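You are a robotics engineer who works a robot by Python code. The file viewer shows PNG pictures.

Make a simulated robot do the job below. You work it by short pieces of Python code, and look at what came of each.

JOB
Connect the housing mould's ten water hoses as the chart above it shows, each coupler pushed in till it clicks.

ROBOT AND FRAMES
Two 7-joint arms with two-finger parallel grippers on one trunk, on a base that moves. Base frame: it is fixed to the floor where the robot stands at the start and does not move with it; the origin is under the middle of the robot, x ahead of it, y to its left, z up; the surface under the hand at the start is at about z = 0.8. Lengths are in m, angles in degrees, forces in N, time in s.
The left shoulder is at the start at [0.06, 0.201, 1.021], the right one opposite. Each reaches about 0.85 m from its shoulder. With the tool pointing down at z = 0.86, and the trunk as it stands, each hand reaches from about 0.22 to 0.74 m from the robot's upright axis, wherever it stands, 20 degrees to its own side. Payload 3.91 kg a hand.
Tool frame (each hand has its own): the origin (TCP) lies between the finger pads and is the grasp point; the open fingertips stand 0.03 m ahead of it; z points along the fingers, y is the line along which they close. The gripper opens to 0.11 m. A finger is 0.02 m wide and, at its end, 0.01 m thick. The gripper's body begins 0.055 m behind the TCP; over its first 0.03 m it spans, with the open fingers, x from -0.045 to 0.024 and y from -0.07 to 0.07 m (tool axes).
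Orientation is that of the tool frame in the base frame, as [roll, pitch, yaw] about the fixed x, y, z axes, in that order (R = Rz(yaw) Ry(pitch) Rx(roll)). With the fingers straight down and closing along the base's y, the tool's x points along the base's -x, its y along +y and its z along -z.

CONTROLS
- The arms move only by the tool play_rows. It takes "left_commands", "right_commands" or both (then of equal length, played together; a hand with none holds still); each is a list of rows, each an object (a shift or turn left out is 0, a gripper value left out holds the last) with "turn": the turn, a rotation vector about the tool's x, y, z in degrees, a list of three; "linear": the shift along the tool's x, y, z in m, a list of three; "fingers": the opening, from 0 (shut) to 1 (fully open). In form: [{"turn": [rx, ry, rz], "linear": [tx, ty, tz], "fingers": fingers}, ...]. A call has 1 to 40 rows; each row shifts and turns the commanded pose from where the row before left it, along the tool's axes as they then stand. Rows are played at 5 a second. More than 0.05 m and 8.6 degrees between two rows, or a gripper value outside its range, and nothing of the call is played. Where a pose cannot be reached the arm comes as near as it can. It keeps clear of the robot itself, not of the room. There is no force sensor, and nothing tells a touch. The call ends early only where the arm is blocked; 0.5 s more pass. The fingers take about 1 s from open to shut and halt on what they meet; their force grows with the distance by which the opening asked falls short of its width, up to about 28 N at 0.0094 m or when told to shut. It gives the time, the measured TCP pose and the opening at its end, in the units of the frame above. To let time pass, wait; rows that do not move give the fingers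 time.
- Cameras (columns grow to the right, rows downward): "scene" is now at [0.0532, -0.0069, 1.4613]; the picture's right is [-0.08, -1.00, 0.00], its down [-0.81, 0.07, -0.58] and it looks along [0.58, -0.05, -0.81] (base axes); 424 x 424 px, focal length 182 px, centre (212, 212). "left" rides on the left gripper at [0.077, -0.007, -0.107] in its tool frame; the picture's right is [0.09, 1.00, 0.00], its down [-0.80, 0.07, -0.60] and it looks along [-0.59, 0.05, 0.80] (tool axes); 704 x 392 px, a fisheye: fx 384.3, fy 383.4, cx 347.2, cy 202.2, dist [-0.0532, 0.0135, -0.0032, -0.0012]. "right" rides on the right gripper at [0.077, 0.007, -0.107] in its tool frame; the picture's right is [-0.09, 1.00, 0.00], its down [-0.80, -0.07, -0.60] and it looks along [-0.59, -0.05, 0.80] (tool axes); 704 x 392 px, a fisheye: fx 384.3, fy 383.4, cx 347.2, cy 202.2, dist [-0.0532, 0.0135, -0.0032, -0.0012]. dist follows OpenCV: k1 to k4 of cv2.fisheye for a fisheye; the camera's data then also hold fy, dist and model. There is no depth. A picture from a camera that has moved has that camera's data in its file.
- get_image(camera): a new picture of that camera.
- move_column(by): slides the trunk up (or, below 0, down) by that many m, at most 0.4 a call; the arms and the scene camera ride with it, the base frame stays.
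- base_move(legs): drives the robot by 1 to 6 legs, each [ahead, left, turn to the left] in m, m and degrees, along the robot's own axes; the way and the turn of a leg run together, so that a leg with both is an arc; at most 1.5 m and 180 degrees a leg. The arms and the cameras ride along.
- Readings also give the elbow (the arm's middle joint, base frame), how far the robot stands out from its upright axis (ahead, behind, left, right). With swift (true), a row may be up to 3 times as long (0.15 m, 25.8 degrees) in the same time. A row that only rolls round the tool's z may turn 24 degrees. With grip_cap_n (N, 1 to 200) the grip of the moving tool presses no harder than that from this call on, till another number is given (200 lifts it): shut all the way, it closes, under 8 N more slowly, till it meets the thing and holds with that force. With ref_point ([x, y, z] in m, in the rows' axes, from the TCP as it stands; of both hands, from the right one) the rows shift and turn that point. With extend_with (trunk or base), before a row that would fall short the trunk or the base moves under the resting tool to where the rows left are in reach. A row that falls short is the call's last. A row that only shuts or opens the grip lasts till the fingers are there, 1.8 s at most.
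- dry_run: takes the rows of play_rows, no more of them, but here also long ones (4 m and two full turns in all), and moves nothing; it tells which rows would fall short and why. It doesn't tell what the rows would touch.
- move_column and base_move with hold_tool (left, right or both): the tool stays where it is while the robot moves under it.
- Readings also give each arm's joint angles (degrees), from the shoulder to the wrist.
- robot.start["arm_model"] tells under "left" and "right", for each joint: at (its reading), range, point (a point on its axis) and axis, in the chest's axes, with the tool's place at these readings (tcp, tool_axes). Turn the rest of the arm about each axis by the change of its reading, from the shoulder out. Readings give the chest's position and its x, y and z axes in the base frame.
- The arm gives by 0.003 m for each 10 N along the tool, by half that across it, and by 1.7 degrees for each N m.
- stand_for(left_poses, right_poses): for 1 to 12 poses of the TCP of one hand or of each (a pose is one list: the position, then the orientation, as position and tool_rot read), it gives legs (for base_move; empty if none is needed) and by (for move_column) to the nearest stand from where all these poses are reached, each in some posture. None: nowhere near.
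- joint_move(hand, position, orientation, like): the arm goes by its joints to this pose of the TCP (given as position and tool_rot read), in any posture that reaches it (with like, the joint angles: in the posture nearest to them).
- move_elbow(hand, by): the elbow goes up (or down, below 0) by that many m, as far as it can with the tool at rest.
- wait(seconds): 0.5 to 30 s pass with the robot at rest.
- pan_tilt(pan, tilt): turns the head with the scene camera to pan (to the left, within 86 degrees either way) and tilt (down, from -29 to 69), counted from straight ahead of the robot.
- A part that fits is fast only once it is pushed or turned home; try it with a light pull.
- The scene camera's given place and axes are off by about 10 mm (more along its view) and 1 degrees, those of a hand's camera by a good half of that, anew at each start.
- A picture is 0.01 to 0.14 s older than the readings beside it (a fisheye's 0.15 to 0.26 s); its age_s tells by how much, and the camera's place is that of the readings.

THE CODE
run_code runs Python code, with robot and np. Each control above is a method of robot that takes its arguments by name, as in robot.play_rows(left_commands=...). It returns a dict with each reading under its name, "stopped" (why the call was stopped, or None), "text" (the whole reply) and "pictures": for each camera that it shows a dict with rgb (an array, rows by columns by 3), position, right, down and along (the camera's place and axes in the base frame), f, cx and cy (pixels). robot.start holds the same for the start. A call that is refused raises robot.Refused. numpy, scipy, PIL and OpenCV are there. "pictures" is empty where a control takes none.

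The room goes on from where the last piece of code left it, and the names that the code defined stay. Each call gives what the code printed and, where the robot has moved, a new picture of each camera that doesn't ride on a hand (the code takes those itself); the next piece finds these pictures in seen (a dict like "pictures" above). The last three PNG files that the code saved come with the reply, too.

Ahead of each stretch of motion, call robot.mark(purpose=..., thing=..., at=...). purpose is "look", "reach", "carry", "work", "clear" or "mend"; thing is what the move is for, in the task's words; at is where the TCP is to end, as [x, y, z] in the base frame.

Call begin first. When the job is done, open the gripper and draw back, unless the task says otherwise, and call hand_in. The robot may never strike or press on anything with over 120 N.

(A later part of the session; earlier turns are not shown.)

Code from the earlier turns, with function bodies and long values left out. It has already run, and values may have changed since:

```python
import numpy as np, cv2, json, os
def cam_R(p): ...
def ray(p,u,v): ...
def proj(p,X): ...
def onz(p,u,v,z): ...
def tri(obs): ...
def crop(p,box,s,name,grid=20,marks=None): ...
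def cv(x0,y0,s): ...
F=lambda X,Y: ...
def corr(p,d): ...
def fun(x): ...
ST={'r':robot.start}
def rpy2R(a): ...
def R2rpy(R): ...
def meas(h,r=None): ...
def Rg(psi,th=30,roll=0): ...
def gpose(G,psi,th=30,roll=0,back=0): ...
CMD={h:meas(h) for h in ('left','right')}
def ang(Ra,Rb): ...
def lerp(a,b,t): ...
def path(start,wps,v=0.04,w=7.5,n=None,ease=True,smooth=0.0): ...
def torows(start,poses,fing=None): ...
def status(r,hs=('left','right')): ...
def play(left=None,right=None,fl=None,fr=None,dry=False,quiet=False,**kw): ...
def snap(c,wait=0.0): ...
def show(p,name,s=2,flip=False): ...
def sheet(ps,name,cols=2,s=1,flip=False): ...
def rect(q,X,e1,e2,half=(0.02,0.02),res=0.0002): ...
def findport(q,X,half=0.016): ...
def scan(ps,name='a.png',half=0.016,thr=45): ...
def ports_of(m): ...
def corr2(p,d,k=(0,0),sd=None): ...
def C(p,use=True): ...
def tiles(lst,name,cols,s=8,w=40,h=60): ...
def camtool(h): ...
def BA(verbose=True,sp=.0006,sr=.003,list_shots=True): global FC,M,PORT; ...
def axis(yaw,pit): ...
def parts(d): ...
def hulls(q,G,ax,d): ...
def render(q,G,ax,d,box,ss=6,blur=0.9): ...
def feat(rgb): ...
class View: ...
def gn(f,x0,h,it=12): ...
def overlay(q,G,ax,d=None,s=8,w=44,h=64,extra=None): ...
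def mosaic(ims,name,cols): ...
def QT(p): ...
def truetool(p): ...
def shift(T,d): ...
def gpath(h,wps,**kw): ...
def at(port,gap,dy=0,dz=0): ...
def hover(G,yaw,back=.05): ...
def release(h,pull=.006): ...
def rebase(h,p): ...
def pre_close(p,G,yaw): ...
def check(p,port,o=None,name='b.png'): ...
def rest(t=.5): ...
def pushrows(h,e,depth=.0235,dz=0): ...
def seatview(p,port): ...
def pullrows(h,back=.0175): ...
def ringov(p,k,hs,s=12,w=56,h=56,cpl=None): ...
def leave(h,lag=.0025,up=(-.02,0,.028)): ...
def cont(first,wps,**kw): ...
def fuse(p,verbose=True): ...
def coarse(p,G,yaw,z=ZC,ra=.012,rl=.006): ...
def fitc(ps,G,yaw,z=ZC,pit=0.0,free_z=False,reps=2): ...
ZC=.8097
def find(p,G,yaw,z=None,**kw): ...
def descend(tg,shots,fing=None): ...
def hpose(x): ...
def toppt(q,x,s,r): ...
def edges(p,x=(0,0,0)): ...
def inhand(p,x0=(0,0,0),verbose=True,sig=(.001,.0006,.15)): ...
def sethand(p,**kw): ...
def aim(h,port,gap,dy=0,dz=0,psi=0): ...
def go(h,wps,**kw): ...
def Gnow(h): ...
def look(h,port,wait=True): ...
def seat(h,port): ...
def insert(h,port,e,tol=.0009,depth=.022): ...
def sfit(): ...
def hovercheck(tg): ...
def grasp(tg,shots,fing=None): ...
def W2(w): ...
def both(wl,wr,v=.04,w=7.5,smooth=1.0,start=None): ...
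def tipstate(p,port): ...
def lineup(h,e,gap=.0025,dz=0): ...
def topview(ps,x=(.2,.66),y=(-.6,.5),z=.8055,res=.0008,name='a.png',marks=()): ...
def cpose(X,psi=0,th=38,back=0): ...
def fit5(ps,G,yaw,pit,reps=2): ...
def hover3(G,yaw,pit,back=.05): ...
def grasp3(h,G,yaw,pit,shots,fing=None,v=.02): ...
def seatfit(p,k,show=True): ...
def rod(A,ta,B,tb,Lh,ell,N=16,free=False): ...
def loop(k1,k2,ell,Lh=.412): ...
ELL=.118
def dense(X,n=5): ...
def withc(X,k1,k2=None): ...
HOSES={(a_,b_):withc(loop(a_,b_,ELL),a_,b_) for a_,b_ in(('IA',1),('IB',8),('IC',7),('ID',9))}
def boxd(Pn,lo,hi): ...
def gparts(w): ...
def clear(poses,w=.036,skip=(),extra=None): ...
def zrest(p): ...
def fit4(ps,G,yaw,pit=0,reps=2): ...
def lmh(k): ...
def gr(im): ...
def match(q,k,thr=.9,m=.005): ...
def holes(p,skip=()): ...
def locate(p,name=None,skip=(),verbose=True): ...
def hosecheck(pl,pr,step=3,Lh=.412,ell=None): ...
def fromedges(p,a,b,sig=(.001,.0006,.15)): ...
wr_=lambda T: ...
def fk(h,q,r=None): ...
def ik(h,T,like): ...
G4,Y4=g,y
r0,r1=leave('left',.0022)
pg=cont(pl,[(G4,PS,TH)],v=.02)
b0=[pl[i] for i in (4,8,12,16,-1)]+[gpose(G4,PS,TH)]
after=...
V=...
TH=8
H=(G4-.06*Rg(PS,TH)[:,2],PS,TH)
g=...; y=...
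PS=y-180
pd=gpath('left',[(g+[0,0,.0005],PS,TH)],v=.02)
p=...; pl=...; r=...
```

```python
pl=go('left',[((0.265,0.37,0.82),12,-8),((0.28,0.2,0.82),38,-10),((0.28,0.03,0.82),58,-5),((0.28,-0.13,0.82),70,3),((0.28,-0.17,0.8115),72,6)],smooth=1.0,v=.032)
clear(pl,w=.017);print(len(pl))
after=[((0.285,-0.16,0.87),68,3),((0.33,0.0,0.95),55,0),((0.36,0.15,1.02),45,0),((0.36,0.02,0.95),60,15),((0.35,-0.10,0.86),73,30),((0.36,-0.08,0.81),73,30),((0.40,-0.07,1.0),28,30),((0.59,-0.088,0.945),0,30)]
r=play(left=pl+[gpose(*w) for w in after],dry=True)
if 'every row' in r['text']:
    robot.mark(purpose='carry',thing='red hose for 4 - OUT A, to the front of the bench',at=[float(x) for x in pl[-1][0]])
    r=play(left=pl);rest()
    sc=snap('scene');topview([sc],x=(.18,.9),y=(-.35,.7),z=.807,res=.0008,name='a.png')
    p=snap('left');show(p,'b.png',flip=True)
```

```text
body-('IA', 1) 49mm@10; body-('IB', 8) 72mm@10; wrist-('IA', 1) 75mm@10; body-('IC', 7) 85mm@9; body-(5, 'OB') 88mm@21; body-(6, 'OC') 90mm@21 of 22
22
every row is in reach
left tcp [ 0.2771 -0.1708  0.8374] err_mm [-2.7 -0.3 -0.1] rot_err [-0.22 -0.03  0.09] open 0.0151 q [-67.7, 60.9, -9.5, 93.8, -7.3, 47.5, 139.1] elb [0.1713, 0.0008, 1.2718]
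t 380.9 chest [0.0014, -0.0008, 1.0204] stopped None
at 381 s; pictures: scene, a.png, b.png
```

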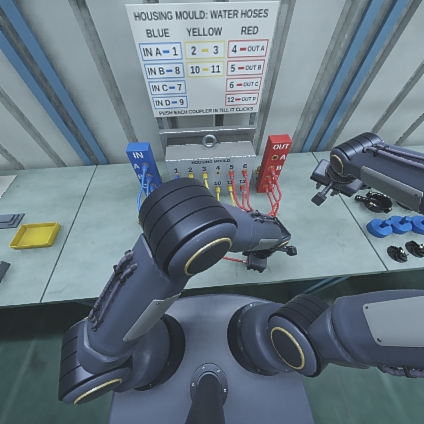

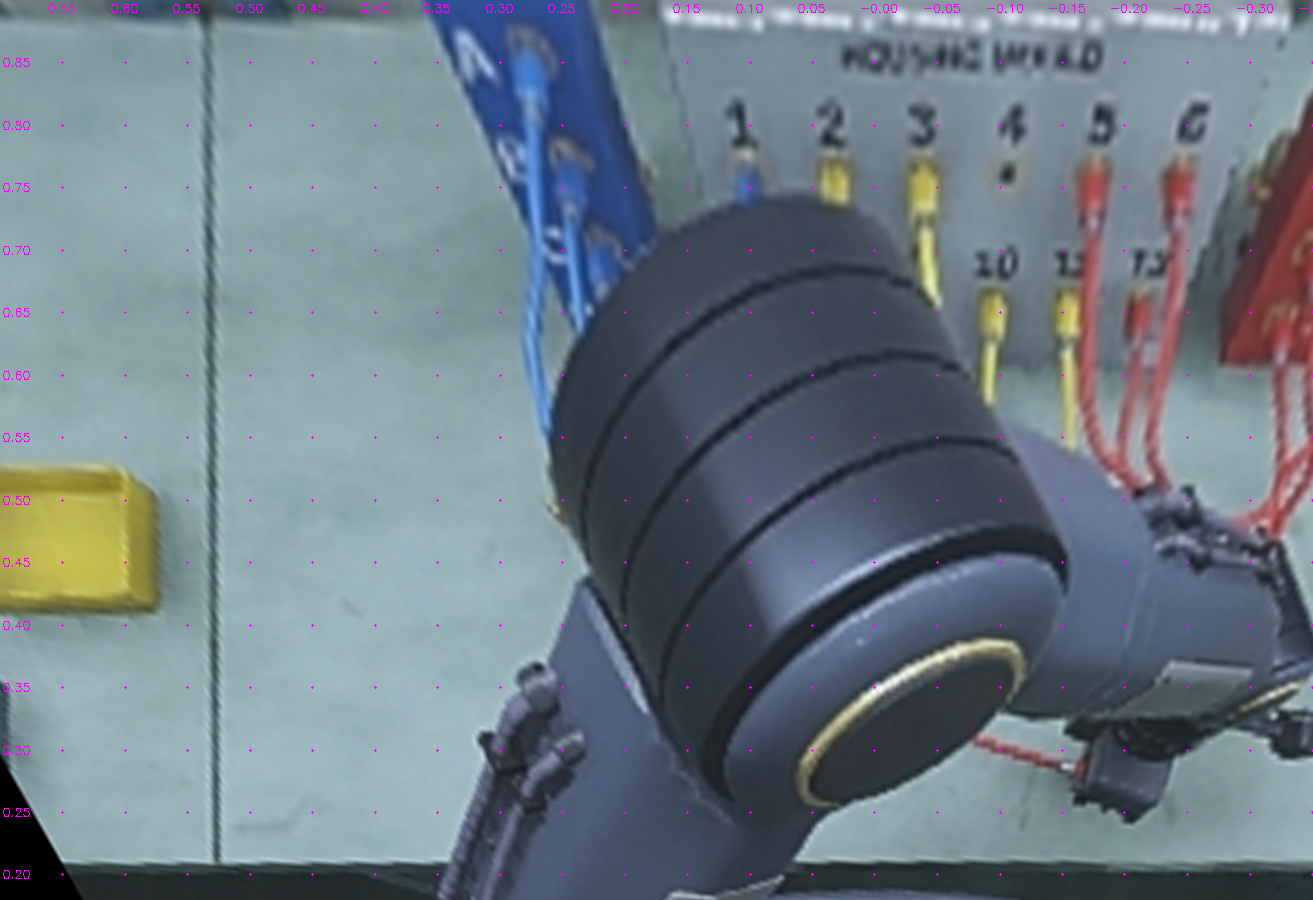

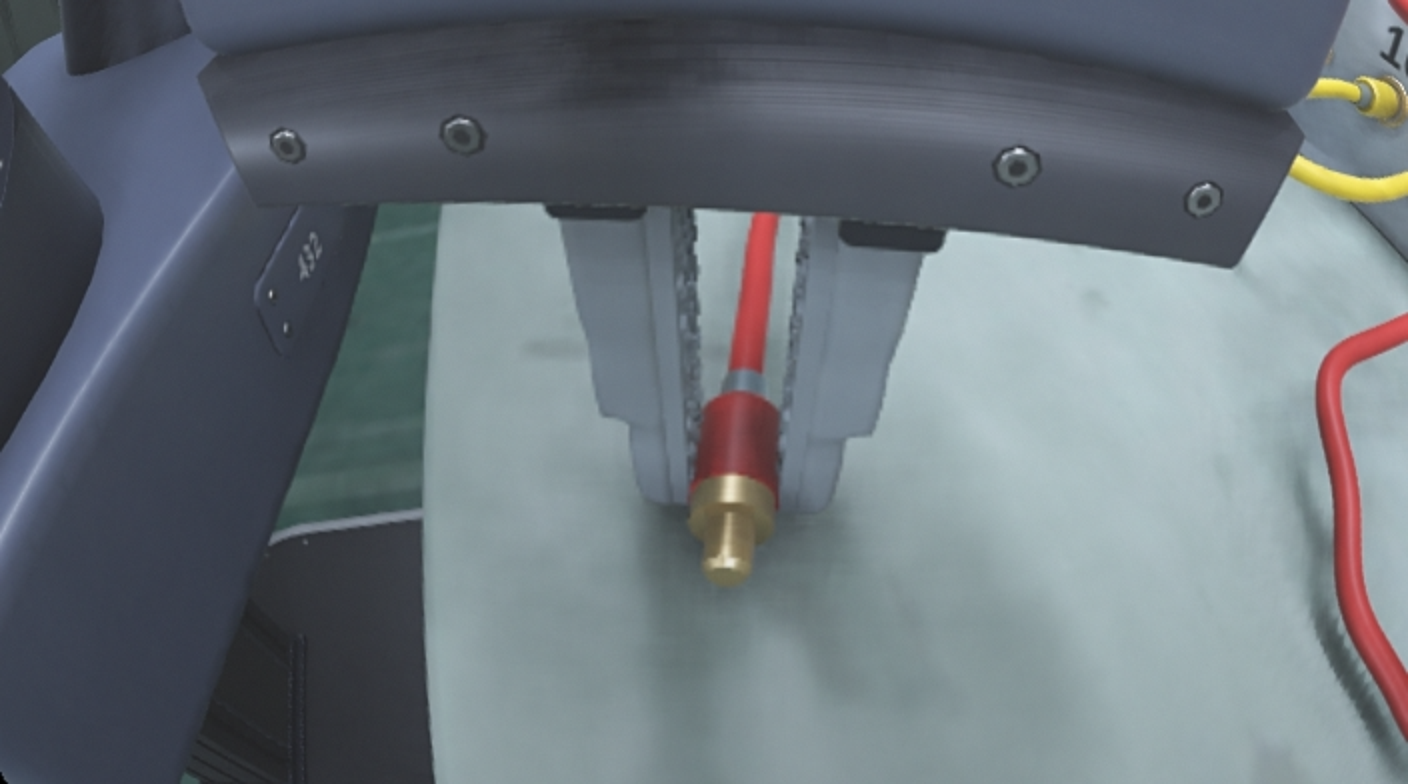

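```python
for yw in (-108,-114,-120):
    G=np.array([.277,-.171,ZC])
    pr=go('right',[((0.34,-0.29,0.94),-85),hover(G,yw)],smooth=.8,v=.035)
    r=play(right=cont(pr,[(G,yw)],v=.02),dry=True)
T=CMD['left']
r0=[shift(T,[0,0,-.001])]*3
pl=cont(r0,[shift(T,[0.003,.01,.05]),((0.325,0.0,0.95),58,0),((0.345,0.16,1.0),45,0)],smooth=.8,w=8.2)
clear(pl)
tg={'right':(G,-110.)}
pr=go('right',[((0.34,-0.29,0.94),-85),hover(*tg['right'])],smooth=.8,v=.035);pr=[CMD['right']]*(len(pl)+3-len(pr))+pr
clear(pr);print(len(pl),len(pr))
cam_=lambda T:T[0]+T[1]@[.09,0,-.12]
print(np.round([min(np.linalg.norm(f(pl[min(i,len(pl)-1)])-g_(pr[i])) for f in(wr_,cam_) for g_ in(wr_,cam_)) for i in range(len(pr))],2))
r=play(left=pl,right=pr,dry=True)
```

```text
right hand would fall short: row 6, 7, 8, 9, 10, 11, 12 (row 6: the arm would meet the other arm; short by 0.015 m and 3.0 degrees; the last pose is in reach with the trunk moved by -0.35 m; with extend_with the robot looks for a place from which the rows are in reach)
right hand would fall short: row 6, 7, 8, 9, 10, 11, 12 (row 6: the arm would meet the other arm; short by 0.013 m and 3.0 degrees; the last pose is in reach with the trunk moved by -0.35 m; with extend_with the robot looks for a place from which the rows are in reach)
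right hand would fall short: row 6, 7, 8, 9, 10, 11, 12 (row 6: the arm would meet the other arm; short by 0.013 m and 3.0 degrees; the last pose is in reach with the trunk moved by -0.35 m; with extend_with the robot looks for a place from which the rows are in reach)
body-(5, 'OB') 88mm@0; body-(6, 'OC') 90mm@0; finger-('IA', 1) 97mm@14; body-(2, 3) 99mm@7; finger-(2, 3) 103mm@9; finger-(12, 'OD') 104mm@0 of 15
finger-(5, 'OB') 84mm@13; body-(5, 'OB') 89mm@14; finger-(6, 'OC') 89mm@14; body-(6, 'OC') 94mm@14; cam-(2, 3) 95mm@16; finger-(12, 'OD') 103mm@14 of 18
15 18
[0.14 0.14 0.14 0.13 0.14 0.13 0.13 0.12 0.12 0.14 0.16 0.18 0.2  0.22 0.21 0.2  0.18 0.18]
every row is in reach
at 381 s; pictures: scene
```

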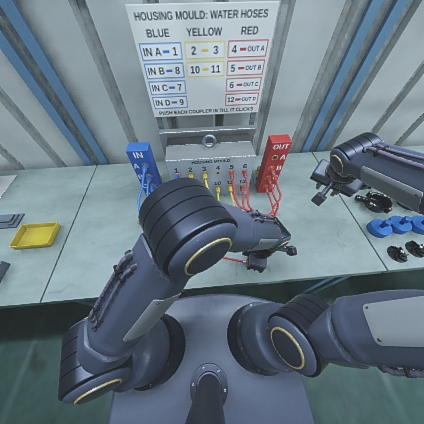

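```python
pl=cont(r0,[shift(T,[0.003,.02,.04]),((0.325,0.02,0.94),58,0),((0.345,0.19,1.01),45,0)],smooth=.8,w=8.2)
pr=go('right',[((0.34,-0.29,0.94),-85),hover(*tg['right'])],smooth=.8,v=.035);pr=[CMD['right']]*8+pr
print(np.round([min(np.linalg.norm(f(pl[min(i,len(pl)-1)])-g_(pr[i])) for f in(wr_,cam_) for g_ in(wr_,cam_)) for i in range(len(pr))],2))
r=play(left=pl,right=cont(pr,[(G,-116.)],v=.02),dry=True)
if 'every row' in r['text']:
    robot.mark(purpose='reach',thing='red hose for 4 - OUT A, near coupler, handed to the right hand',at=[float(x) for x in pr[-1][0]])
    r=play(left=pl,right=pr,fl=.32,fr=.34)
    a=hovercheck(tg);print(tg)
    sc=snap('scene');topview([sc],x=(.18,.9),y=(-.35,.7),z=.807,res=.0008,name='c.png')
```

```text
[0.14 0.14 0.14 0.14 0.15 0.15 0.17 0.2  0.21 0.21 0.22 0.24 0.26 0.29 0.29 0.27 0.25 0.23 0.21 0.21]
every row is in reach
left tcp [0.3455 0.1913 1.0351] err_mm [-1.1 -0.3 -0.8] rot_err [-0.07 -0.21  0.1 ] open 0.0352 q [-35.3, 2.6, -19.3, 113.2, -19.5, 71.0, 68.4] elb [0.0725, 0.3062, 1.3427]
right tcp [ 0.2897 -0.137   0.8795] err_mm [0.4 0.1 2.9] rot_err [-0.06 -0.16 -0.3 ] open 0.0371 q [-46.6, 37.8, -17.6, 123.0, -27.7, 59.8, 164.0] elb [0.2018, -0.1494, 1.3232]
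t 386.4 chest [0.0004, -0.0007, 1.0198] stopped None
no ports seen
  cam-cmd [2.5 0.4 3.6] read-cmd [0.4 0.  3. ]
fit [ 0.2803 -0.1665  0.8097] yaw -109.8 pitch 0.0 rms 1.49
{'right': (array([ 0.2803, -0.1665,  0.8097]), np.float64(-109.81461960255895))}
at 387 s; pictures: scene, a.png, b.png, c.png
```

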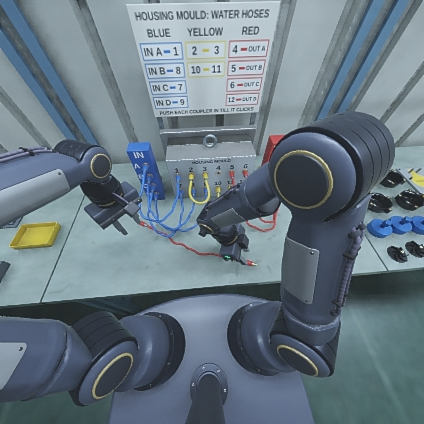

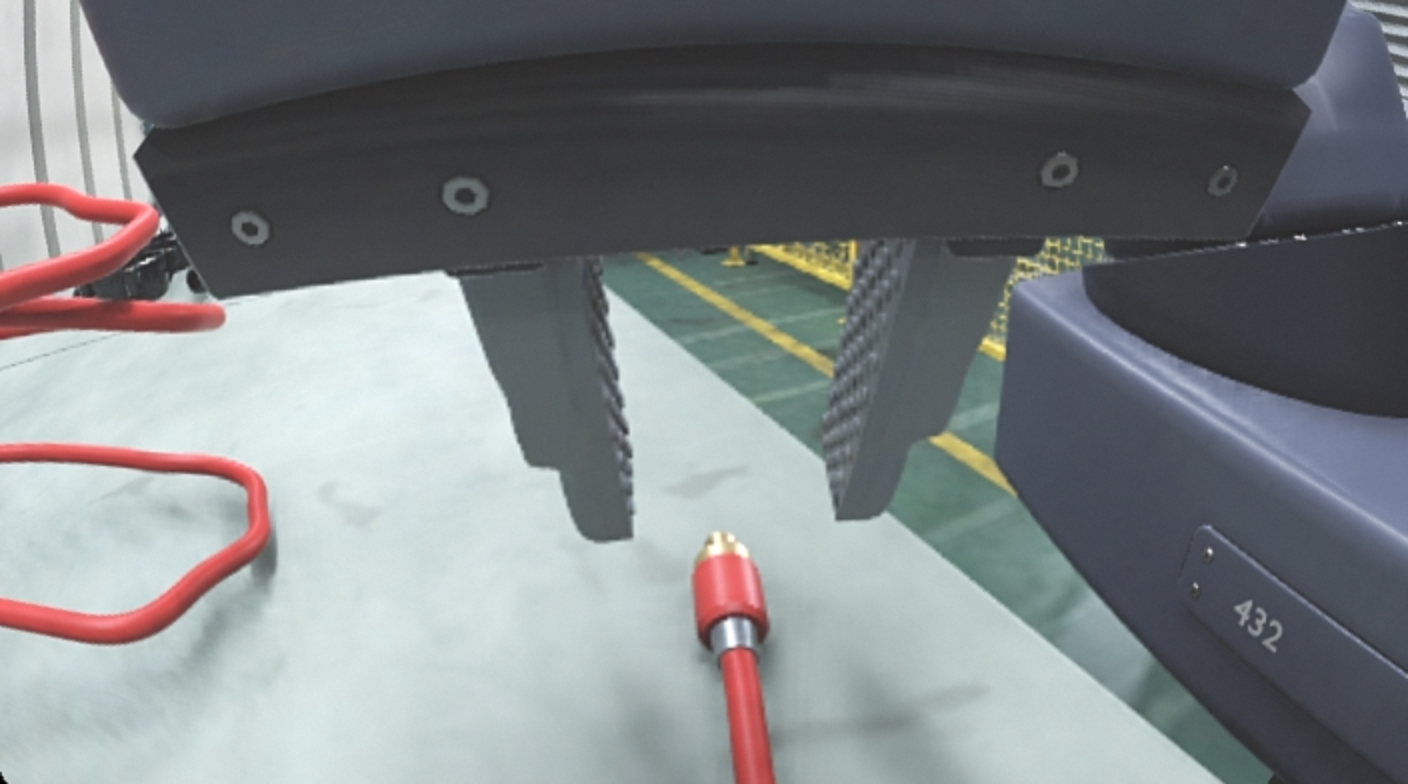

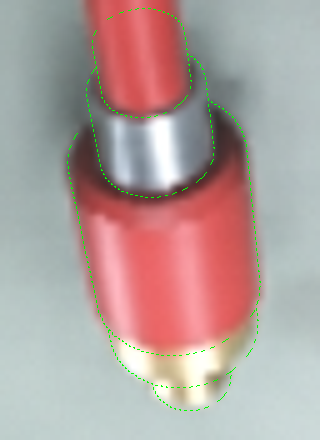

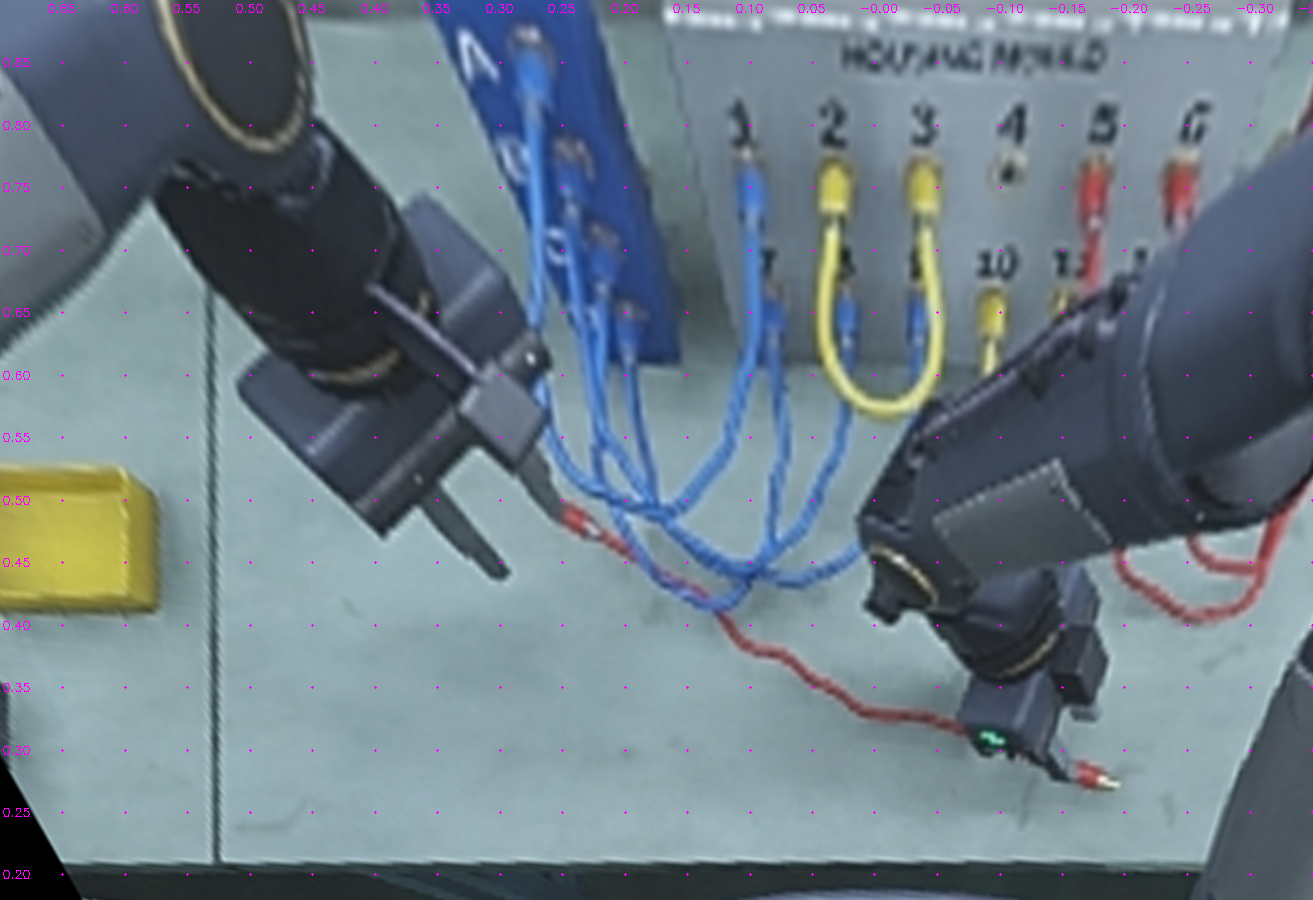

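```python
a=grasp(tg,a)
if a is not None:
    pr=go('right',[((0.274,-0.187,0.817),-108),((0.255,-0.29,0.817),-101),((0.25,-0.465,0.817),-94)],smooth=1.0,v=.028)
    r=play(right=pr,dry=True);print(len(pr))
    if 'every row' in r['text']:
        robot.mark(purpose='carry',thing='red hose for 4 - OUT A, clear of the blue loops',at=[float(x) for x in pr[-1][0]])
        r=play(right=pr);rest()
        sc=snap('scene');topview([sc],x=(.18,.9),y=(-.55,.5),z=.807,res=.0008,name='a.png')
```

```text
no ports seen
  cam-cmd [-1.7  0.5 -2.8] read-cmd [-1.9 -1.1 -1.6]
fit [ 0.2797 -0.1677  0.8097] yaw -109.9 pitch 0.0 rms 1.43
right 230 edges 130.8 182.6 along 0.6 up 1.4 pitch -1.0 tipup 0.9 open 0.0371
right coupler - grip: along 0.9 across 1.1 up 1.7
right 231 edges 129.8 182.1 along 1.2 up 0.8 pitch -0.5 tipup 0.6 open 0.0151
every row is in reach
12
right tcp [ 0.2527 -0.4539  0.8395] err_mm [ 1.9  0.1 -1.1] rot_err [0.22 0.33 0.2 ] open 0.0151 q [-24.1, 41.5, -74.3, 135.0, -71.0, 1.3, 131.0] elb [0.2656, -0.2035, 1.2904]
t 392.7 chest [0.0018, -0.0004, 1.0217] stopped None
at 393 s; pictures: scene, b.png, a.png
```

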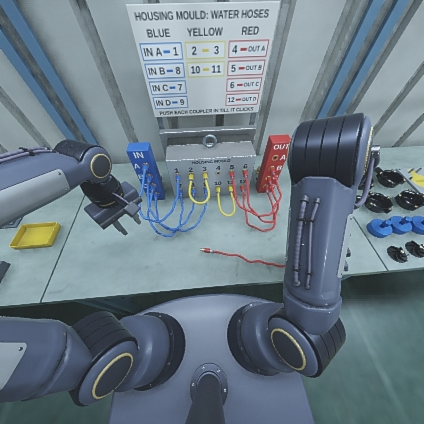

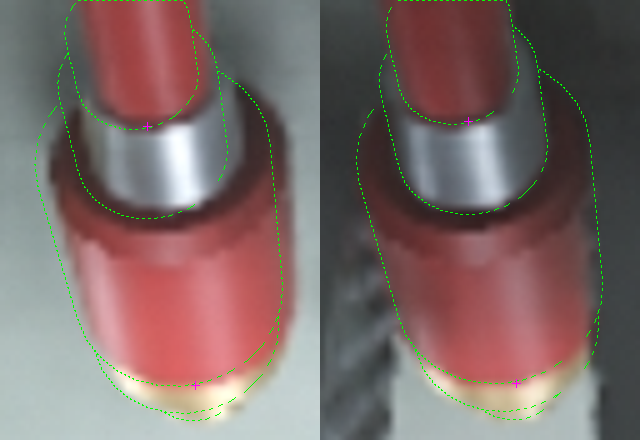

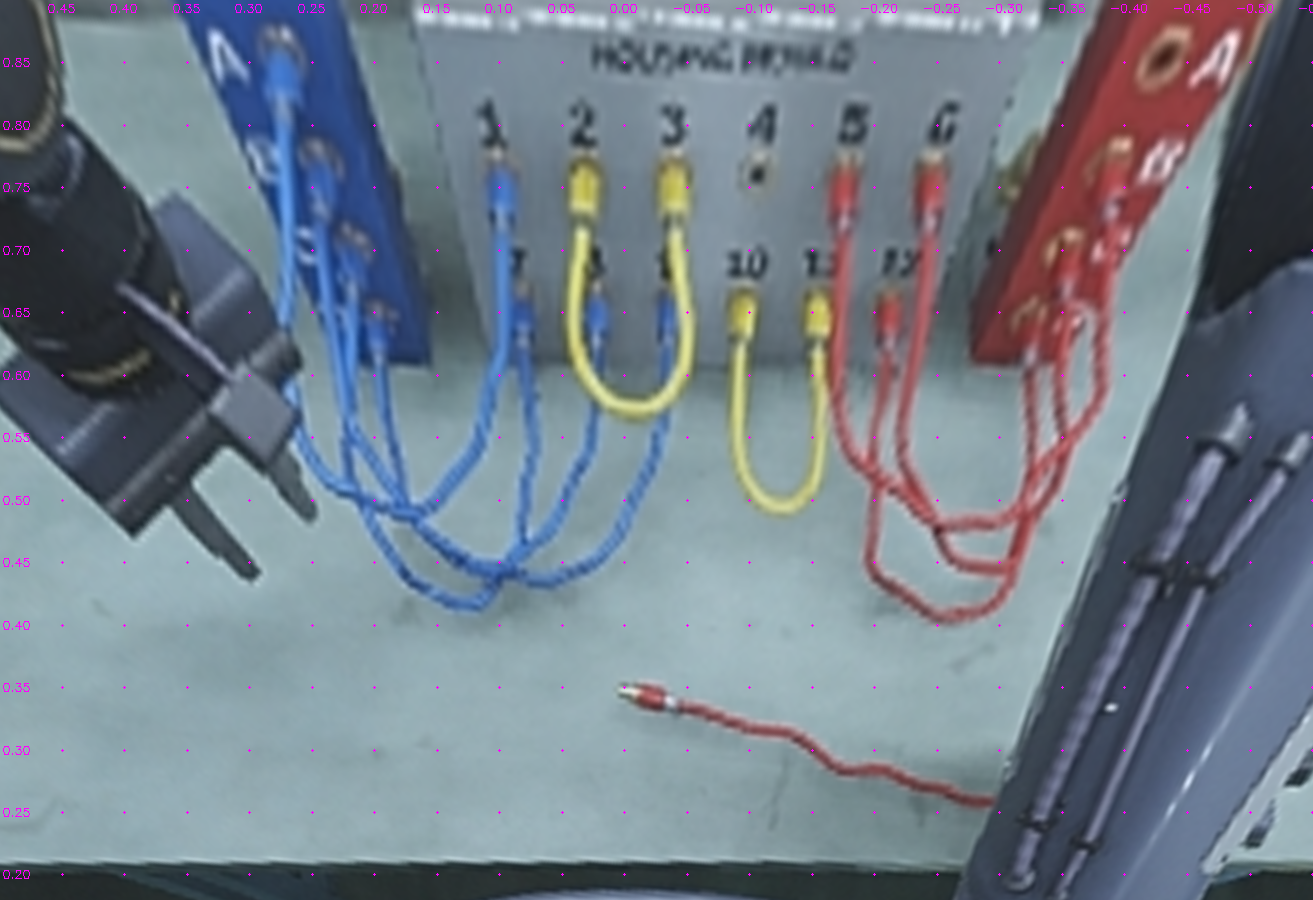

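```python
tg={'left':(np.array([.342,-.021,ZC]),77.)}
pl=go('left',[((0.34,0.04,0.93),62,15),hover(*tg['left'])],smooth=.8)
clear(pl);pg=cont(pl,[tg['left']],v=.02)
st={'left':pg[-1],'right':CMD['right']}
wl=[((0.341,-0.027,0.855),76),((0.355,-0.04,0.94),58),((0.41,-0.065,0.99),26),((0.48,-0.088,0.975),4),aim('left',4,.04,dz=.003),aim('left',4,.012)]
wr=[((0.252,-0.46,0.855),-92),((0.32,-0.43,0.96),-65),((0.41,-0.36,1.03),-28),((0.48,-0.315,1.03),-5),aim('right','OA',.04,dz=.004),aim('right','OA',.012)]
cl,cr=both(wl,wr,start=st)
r=play(left=pg+cl,right=[CMD['right']]*len(pg)+cr,dry=True)
if 'every row' in r['text']:
    robot.mark(purpose='reach',thing='red hose for 4 - OUT A, second coupler',at=[float(x) for x in pl[-1][0]])
    r=play(left=pl)
    a=hovercheck(tg);print(tg)
```

```text
body-(2, 3) 68mm@6; body-(5, 'OB') 82mm@8; finger-(2, 3) 89mm@5; finger-('IA', 1) 92mm@2; body-(6, 'OC') 94mm@8; body-(10, 11) 101mm@8 of 9
rows 17 gap [0.449 0.437 0.424 0.41  0.396 0.38  0.362 0.344 0.326 0.307 0.288 0.268 0.249 0.235 0.228 0.225 0.225]
every row is in reach
left tcp [ 0.3326 -0.0556  0.8774] err_mm [-1.3  0.5  0.8] rot_err [ 0.1  -0.02 -0.1 ] open 0.0352 q [-64.3, 57.4, -13.6, 95.9, -23.7, 67.1, 145.9] elb [0.1855, 0.0244, 1.2791]
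t 395.4 chest [0.0008, -0.0011, 1.0213] stopped None
233 left marks ['n2', 'n8'] res 0.14 corr [0.14 0.53 0.42] [ 0.   -0.05  0.06]
fit [ 0.3407 -0.0216  0.8097] yaw 75.3 pitch 0.0 rms 1.27
{'left': (array([ 0.3407, -0.0216,  0.8097]), np.float64(75.31354144965567))}
at 396 s; pictures: scene, a.png, b.png
```

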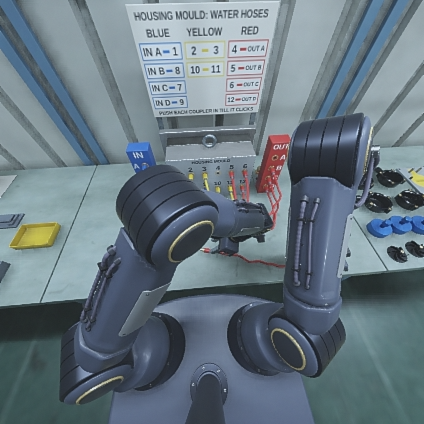

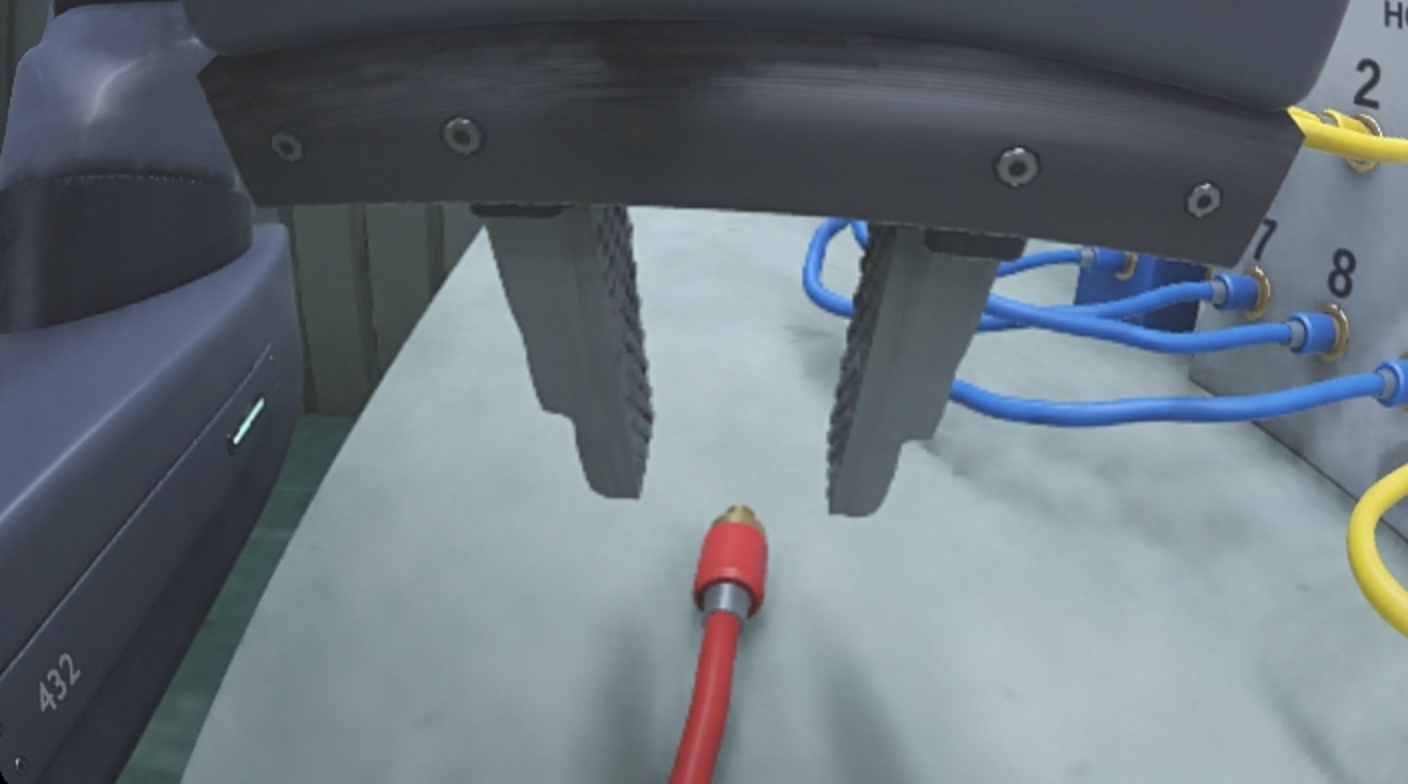

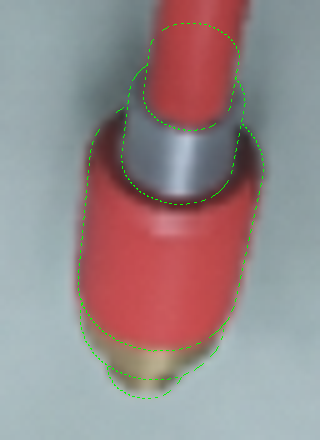

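```python
a=grasp(tg,a)
if a is not None:
    q=snap('right');sethand(q)
    wl=[((0.34,-0.028,0.855),74),((0.355,-0.04,0.94),58),((0.41,-0.068,0.995),26),((0.48,-0.088,0.98),3),aim('left',4,.045,dz=.006),aim('left',4,.012)]
    wr=[((0.252,-0.46,0.855),-92),((0.32,-0.43,0.96),-65),((0.41,-0.36,1.03),-28),((0.48,-0.315,1.03),-5),aim('right','OA',.045,dz=.005),aim('right','OA',.012)]
    pl,pr=both(wl,wr)
    clear(pl,w=.017);clear(pr,w=.017);hosecheck(pl,pr)
    r=play(left=pl,right=pr,dry=True)
```

```text
234 left marks ['n8'] res 0.04 corr [-0.22  0.4  -0.03] [-0.01 -0.    0.06]
  cam-cmd [-1.2 -1.9 -0.2] read-cmd [-1.6 -0.3 -0.6]
fit [ 0.3401 -0.0214  0.8097] yaw 75.2 pitch 0.0 rms 1.27
left 234 edges 141.3 190.1 along 0.4 up 0.4 pitch -0.7 tipup 0.1 open 0.0352
left coupler - grip: along 1.2 across 0.0 up 0.2
left 235 edges 141.9 191.2 along 0.8 up 0.6 pitch -0.1 tipup 0.6 open 0.0151
right 236 edges 129.7 182.1 along 1.2 up 0.8 pitch -0.4 tipup 0.6 open 0.0151
rows 17 gap [0.448 0.436 0.423 0.41  0.397 0.381 0.362 0.343 0.324 0.305 0.286 0.267 0.249 0.235 0.228 0.225 0.225]
finger-(2, 3) 19mm@15; finger-(5, 'OB') 23mm@16; finger-wall 29mm@16; body-wall 47mm@16; body-(2, 3) 58mm@16; body-(5, 'OB') 69mm@16 of 17
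finger-wall 29mm@16; finger-(5, 'OB') 43mm@16; body-wall 48mm@16; finger-(6, 'OC') 94mm@16; wrist-wall 104mm@16; body-(5, 'OB') 118mm@16 of 17
0 [ 0.34  -0.024  0.829] [ 0.251 -0.463  0.833] low [ 0.273 -0.239  0.805] xmin 0.252 (0.132, "('ID', 9)")
3 [ 0.349 -0.035  0.907] [ 0.294 -0.442  0.92 ] low [ 0.266 -0.234  0.847] xmin 0.262 (0.14, '(2, 3)')
6 [ 0.372 -0.048  0.957] [ 0.347 -0.409  0.981] low [ 0.261 -0.202  0.9  ] xmin 0.257 (0.123, '(2, 3)')
9 [ 0.405 -0.065  0.987] [ 0.4   -0.368  1.02 ] low [ 0.272 -0.196  0.937] xmin 0.269 (0.111, '(2, 3)')
12 [ 0.463 -0.083  0.983] [ 0.463 -0.327  1.029] low [ 0.316 -0.188  0.941] xmin 0.314 (0.079, '(2, 3)')
15 [ 0.553 -0.088  0.948] [ 0.553 -0.305  1.007] low [ 0.41  -0.16   0.911] xmin 0.401 (0.047, '(2, 3)')
16 [ 0.569 -0.088  0.945] [ 0.569 -0.305  1.005] low [ 0.426 -0.16   0.908] xmin 0.417 (0.038, "(5, 'OB')")
every row is in reach
at 400 s; pictures: scene, b.png
```

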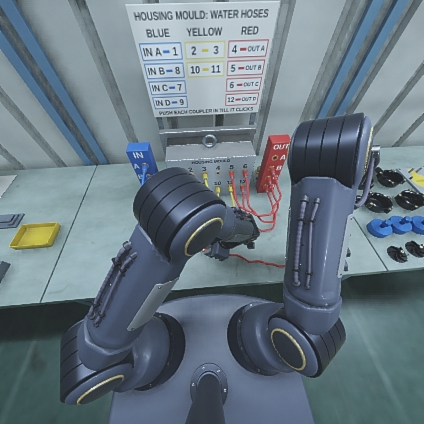

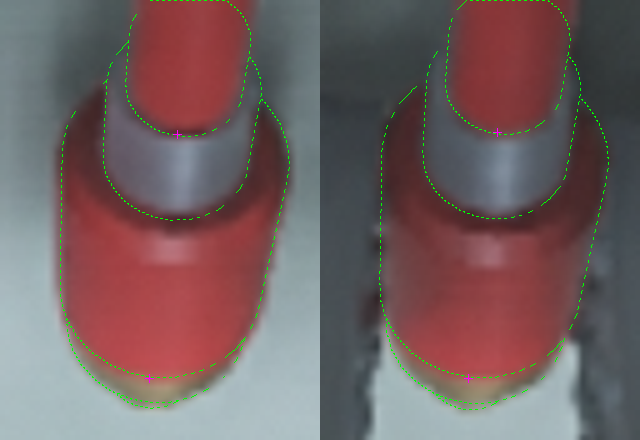

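```python
robot.mark(purpose='carry',thing='red hose to 4 and OUT A',at=[float(x) for x in pr[-1][0]])
r=play(left=pl,right=pr)
p,e,im=look('right','OA');pl_,el,iml=look('left',4,wait=False)
mosaic([iml,im],'b.png',2);sheet([pl_,p],'a.png',cols=1,s=1.8,flip=True)
```

```text
left tcp [ 0.5568 -0.0897  0.9679] err_mm [-0.8 -1.7 -0.3] rot_err [ 0.   -0.01  0.2 ] open 0.0151 q [-40.2, 50.6, -2.4, 78.6, -45.5, 46.7, 64.5] elb [0.2597, 0.1171, 1.2801]
right tcp [ 0.5567 -0.3056  1.0228] err_mm [-0.6 -0.5 -5.3] rot_err [0.43 0.08 0.15] open 0.0152 q [-126.4, -33.2, -109.7, 94.4, -65.5, 56.6, 30.6] elb [0.1708, -0.4372, 1.2326]
t 404.2 chest [0.002, -0.0012, 1.0202] stopped None
237 right marks [4, 'n5', 'n6', 'n12', 'nOB', 'nOC'] res 0.12 corr [-0.85  2.12 -1.02] [ 0.03  0.08 -0.03]
right 237 edges 129.1 182.7 along 1.3 up 0.9 pitch 0.5 tipup 1.1 open 0.0152
right tip - port OA mm [-12.83   1.21  -4.51] yaw -0.01 pitch 0.75
238 left marks ['n1', 'n2', 'n5', 'n6', 'n7', 'n8', 'n9', 'nOD'] res 0.2 corr [-0.76  1.31 -0.59] [-0.12 -0.04  0.04]
left 238 edges 141.8 191.0 along 0.8 up 0.6 pitch -0.1 tipup 0.5 open 0.0151
left tip - port 4 mm [-11.82  -1.32  -1.58] yaw 0.13 pitch 0.06
at 405 s; pictures: scene, b.png, a.png
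```

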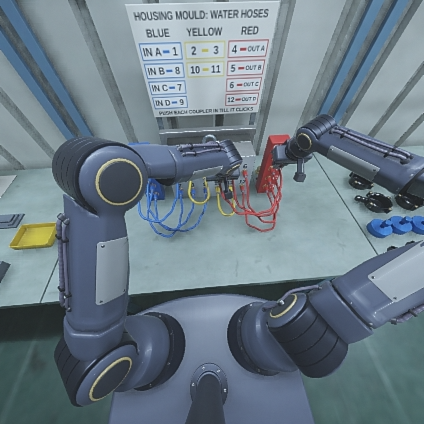

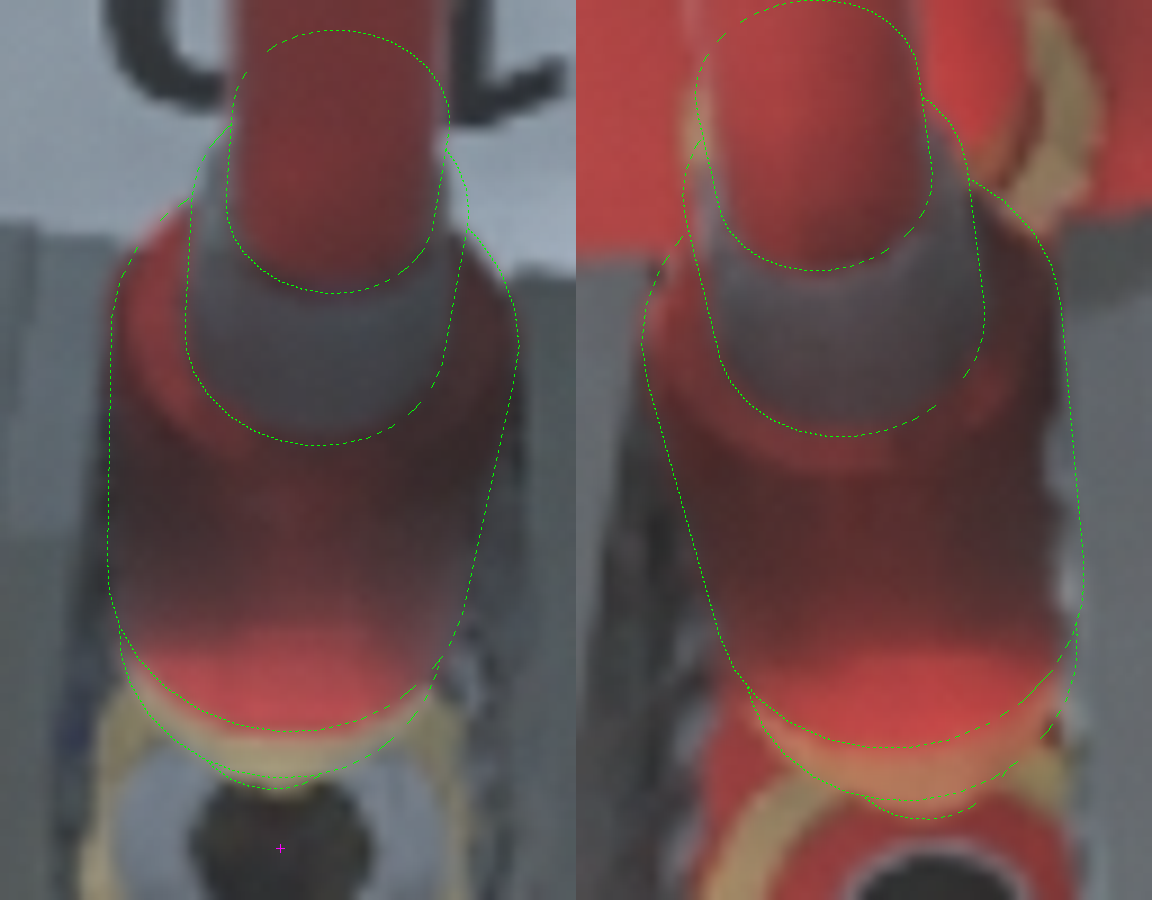

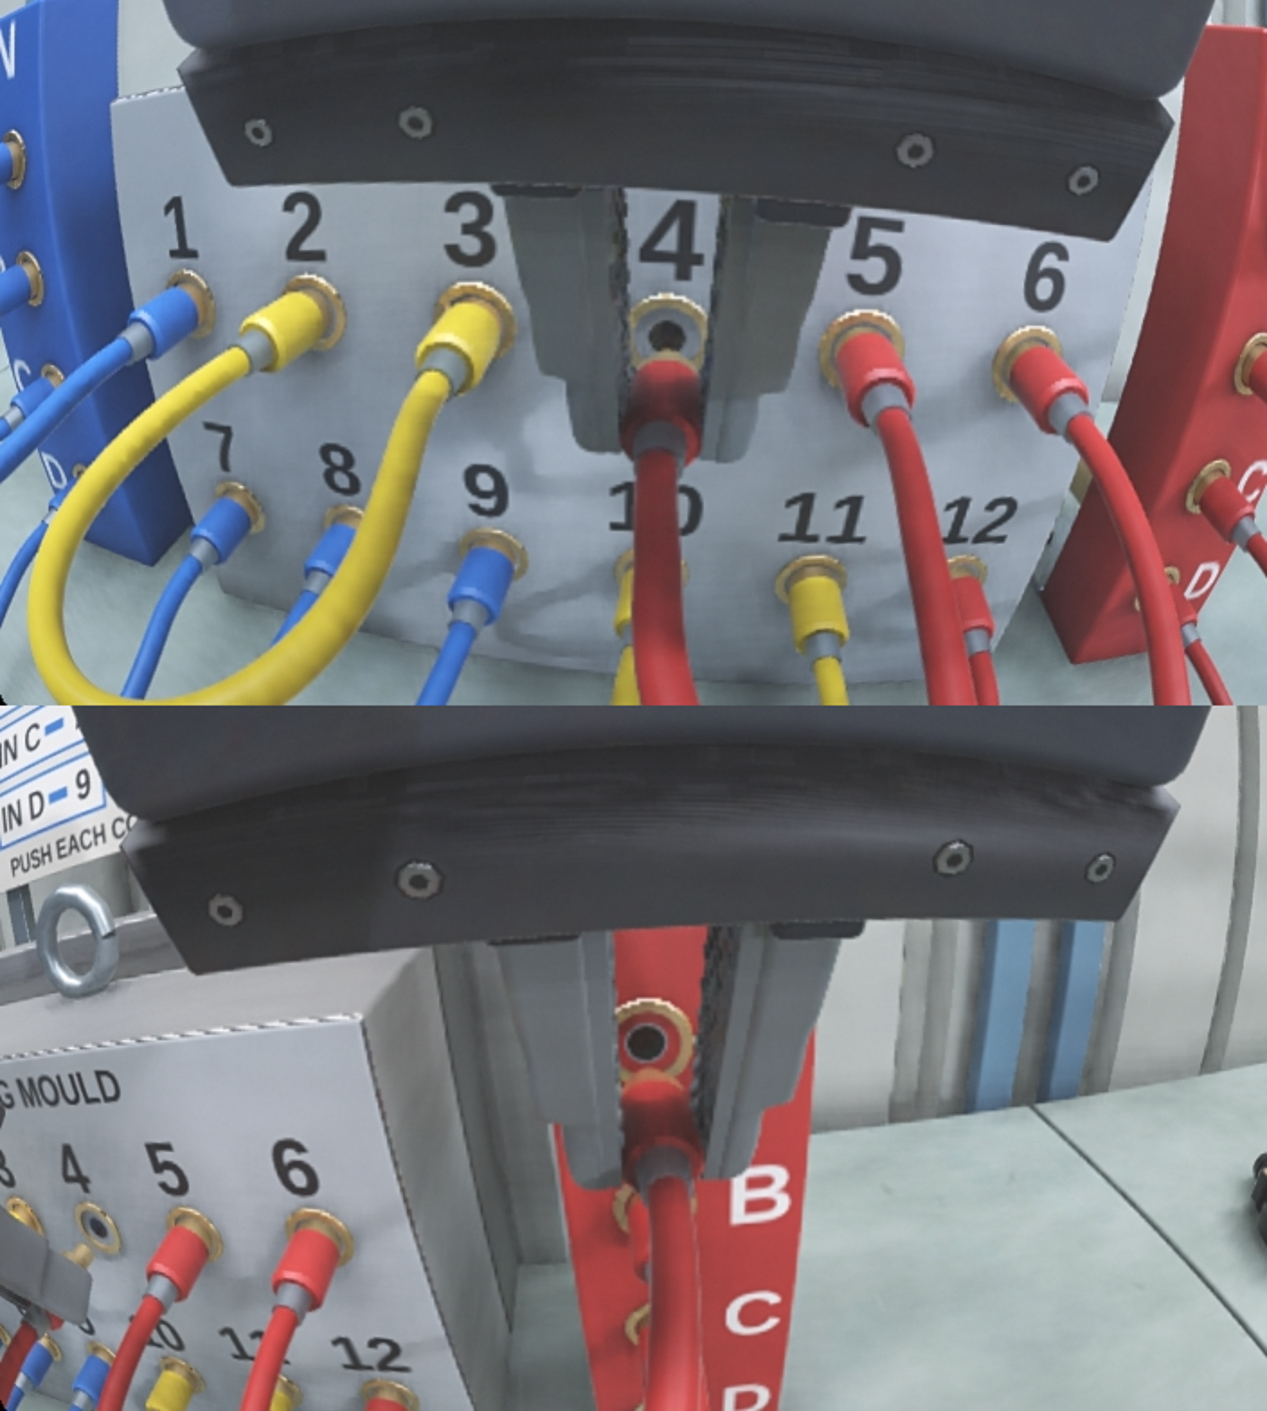

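```python
T=CMD['right']
r=play(right=[shift(T,[x,-.001,.004]) for x in(.01,.02,.03,.04)],dry=True)
if 'every row' in r['text']:
    robot.mark(purpose='work',thing='red coupler into OUT A',at=[float(x) for x in aim('right','OA',-.012)[0]])
    ok=insert('right','OA',e,tol=.0011);print(ok);print(ST['r']['right_joint angles'])
```

```text
every row is in reach
239 right marks [4, 'n5', 'n6', 'nOB', 'nOC'] res 0.17 corr [0.01 1.39 0.23] [ 0.08  0.02 -0.08]
right 239 edges 129.1 182.6 along 1.3 up 0.9 pitch 0.5 tipup 1.1 open 0.0152
right tip - port OA mm [-1.23  0.56 -0.07] yaw -0.02 pitch 0.69
right 240 edges 128.5 182.8 along 1.3 up 0.9 pitch 1.2 tipup 1.5 open 0.0151
right tip - port OA mm [12.37  0.2  -0.53] yaw 0.03 pitch -0.58
lag 9.6
right 241 edges 128.4 182.9 along 1.3 up 0.9 pitch 1.3 tipup 1.5 open 0.0151
right tip - port OA mm [12.19  0.19 -0.35] yaw 0.09 pitch 0.89
moved under the pull -0.2 mm
True
[-127.1, -45.0, -98.8, 88.5, -77.3, 68.3, 32.1]
at 409 s; pictures: scene, b.png
```

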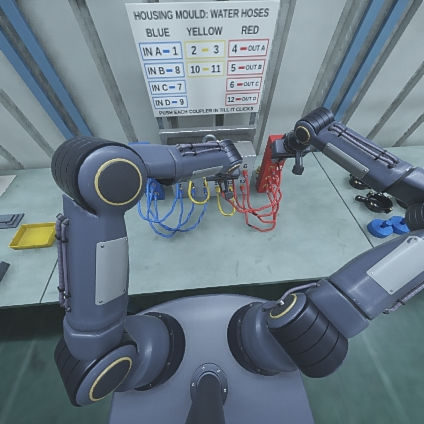

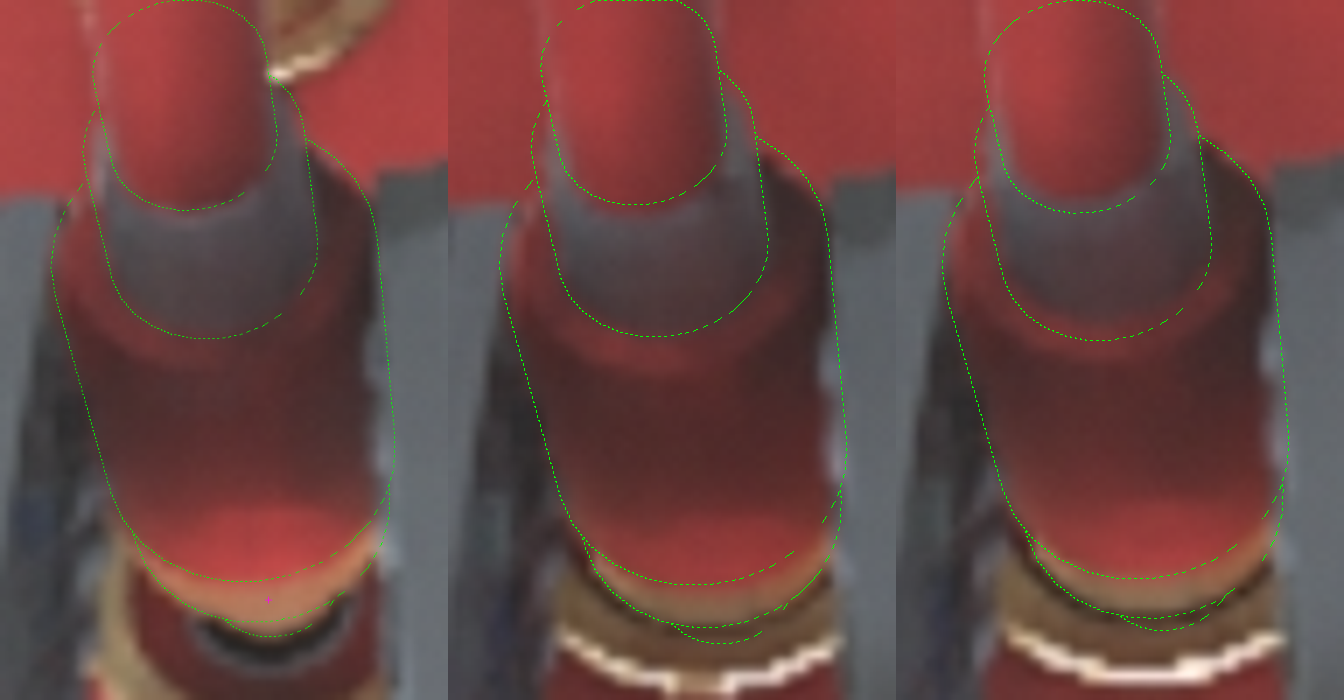

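```python
HOSES[(4,'OA')]=withc(loop(4,'OA',ELL),4,'OA')
r0,r1=leave('right',.0022)
pr=cont(r0,[r1,((0.51,-0.37,1.075),5),((0.45,-0.41,1.06),18)],smooth=.8)
clear(pr[4:])
r=play(right=pr,dry=True)
if 'every row' in r['text']:
    robot.mark(purpose='clear',thing='red coupler in OUT A',at=[float(x) for x in pr[-1][0]])
    r=play(right=pr,fr=.34)
    p,e,im=look('left',4)
    robot.mark(purpose='work',thing='red coupler into port 4',at=[float(x) for x in aim('left',4,-.012)[0]])
    ok=insert('left',4,e,tol=.0012);print(ok)
    pR=snap('right');locate(pR);show(pR,'a.png',flip=True)
```

```text
finger-(4, 'OA') 27mm@0; finger-wall 35mm@0; body-wall 77mm@0; finger-(5, 'OB') 79mm@0; body-(4, 'OA') 106mm@0; finger-(6, 'OC') 128mm@0 of 6
every row is in reach
right tcp [ 0.4374 -0.4129  1.0804] err_mm [-2.1  0.5 -3.2] rot_err [0.53 0.06 0.  ] open 0.0371 q [-88.3, -46.4, -65.9, 94.8, -60.1, 79.3, -4.6] elb [0.0502, -0.5117, 1.1564]
t 411.5 chest [0.0013, -0.0011, 1.0193] stopped None
242 left marks ['n1', 'n2', 'n5', 'n6', 'n7', 'n8', 'nOD'] res 0.23 corr [-0.75  1.32 -0.62] [-0.12 -0.02  0.03]
left 242 edges 141.3 191.0 along 0.7 up 0.5 pitch 0.2 tipup 0.7 open 0.0151
left tip - port 4 mm [-11.86  -1.18  -1.27] yaw 0.14 pitch 0.40
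243 left marks ['n1', 'n2', 'n5', 'n6', 'n7', 'n8', 'nOD'] res 0.21 corr [ 0.5  -0.11  0.07] [-0.13 -0.09  0.03]
left 243 edges 142.1 191.0 along 0.8 up 0.6 pitch -0.4 tipup 0.4 open 0.0151
left tip - port 4 mm [-2.71  1.   -0.2 ] yaw 0.13 pitch -0.22
244 left marks ['n1', 'n2', 'n5', 'n6', 'n7', 'n8', 'nOD'] res 0.19 corr [ 0.06  1.27 -0.08] [-0.13 -0.06  0.03]
left 244 edges 141.4 191.0 along 0.7 up 0.5 pitch 0.1 tipup 0.6 open 0.0151
left tip - port 4 mm [-1.68  0.03 -0.99] yaw 0.15 pitch 0.25
left 245 edges 141.0 191.3 along 0.8 up 0.6 pitch 0.7 tipup 1.0 open 0.0151
left tip - port 4 mm [12.13 -0.17 -0.55] yaw 0.38 pitch -0.86
lag 9.9
left 246 edges 141.5 191.3 along 0.8 up 0.6 pitch 0.3 tipup 0.8 open 0.0151
left tip - port 4 mm [12.04 -0.11 -0.37] yaw 0.22 pitch 0.49
moved under the pull -0.1 mm
True
247 right marks ['n5', 'n6', 'nOA', 'nOB', 'nOC', 'nOD'] res 0.19 corr [0.9  2.29 0.07] [ 0.08  0.03 -0.07]
at 417 s; pictures: scene, b.png, a.png
```

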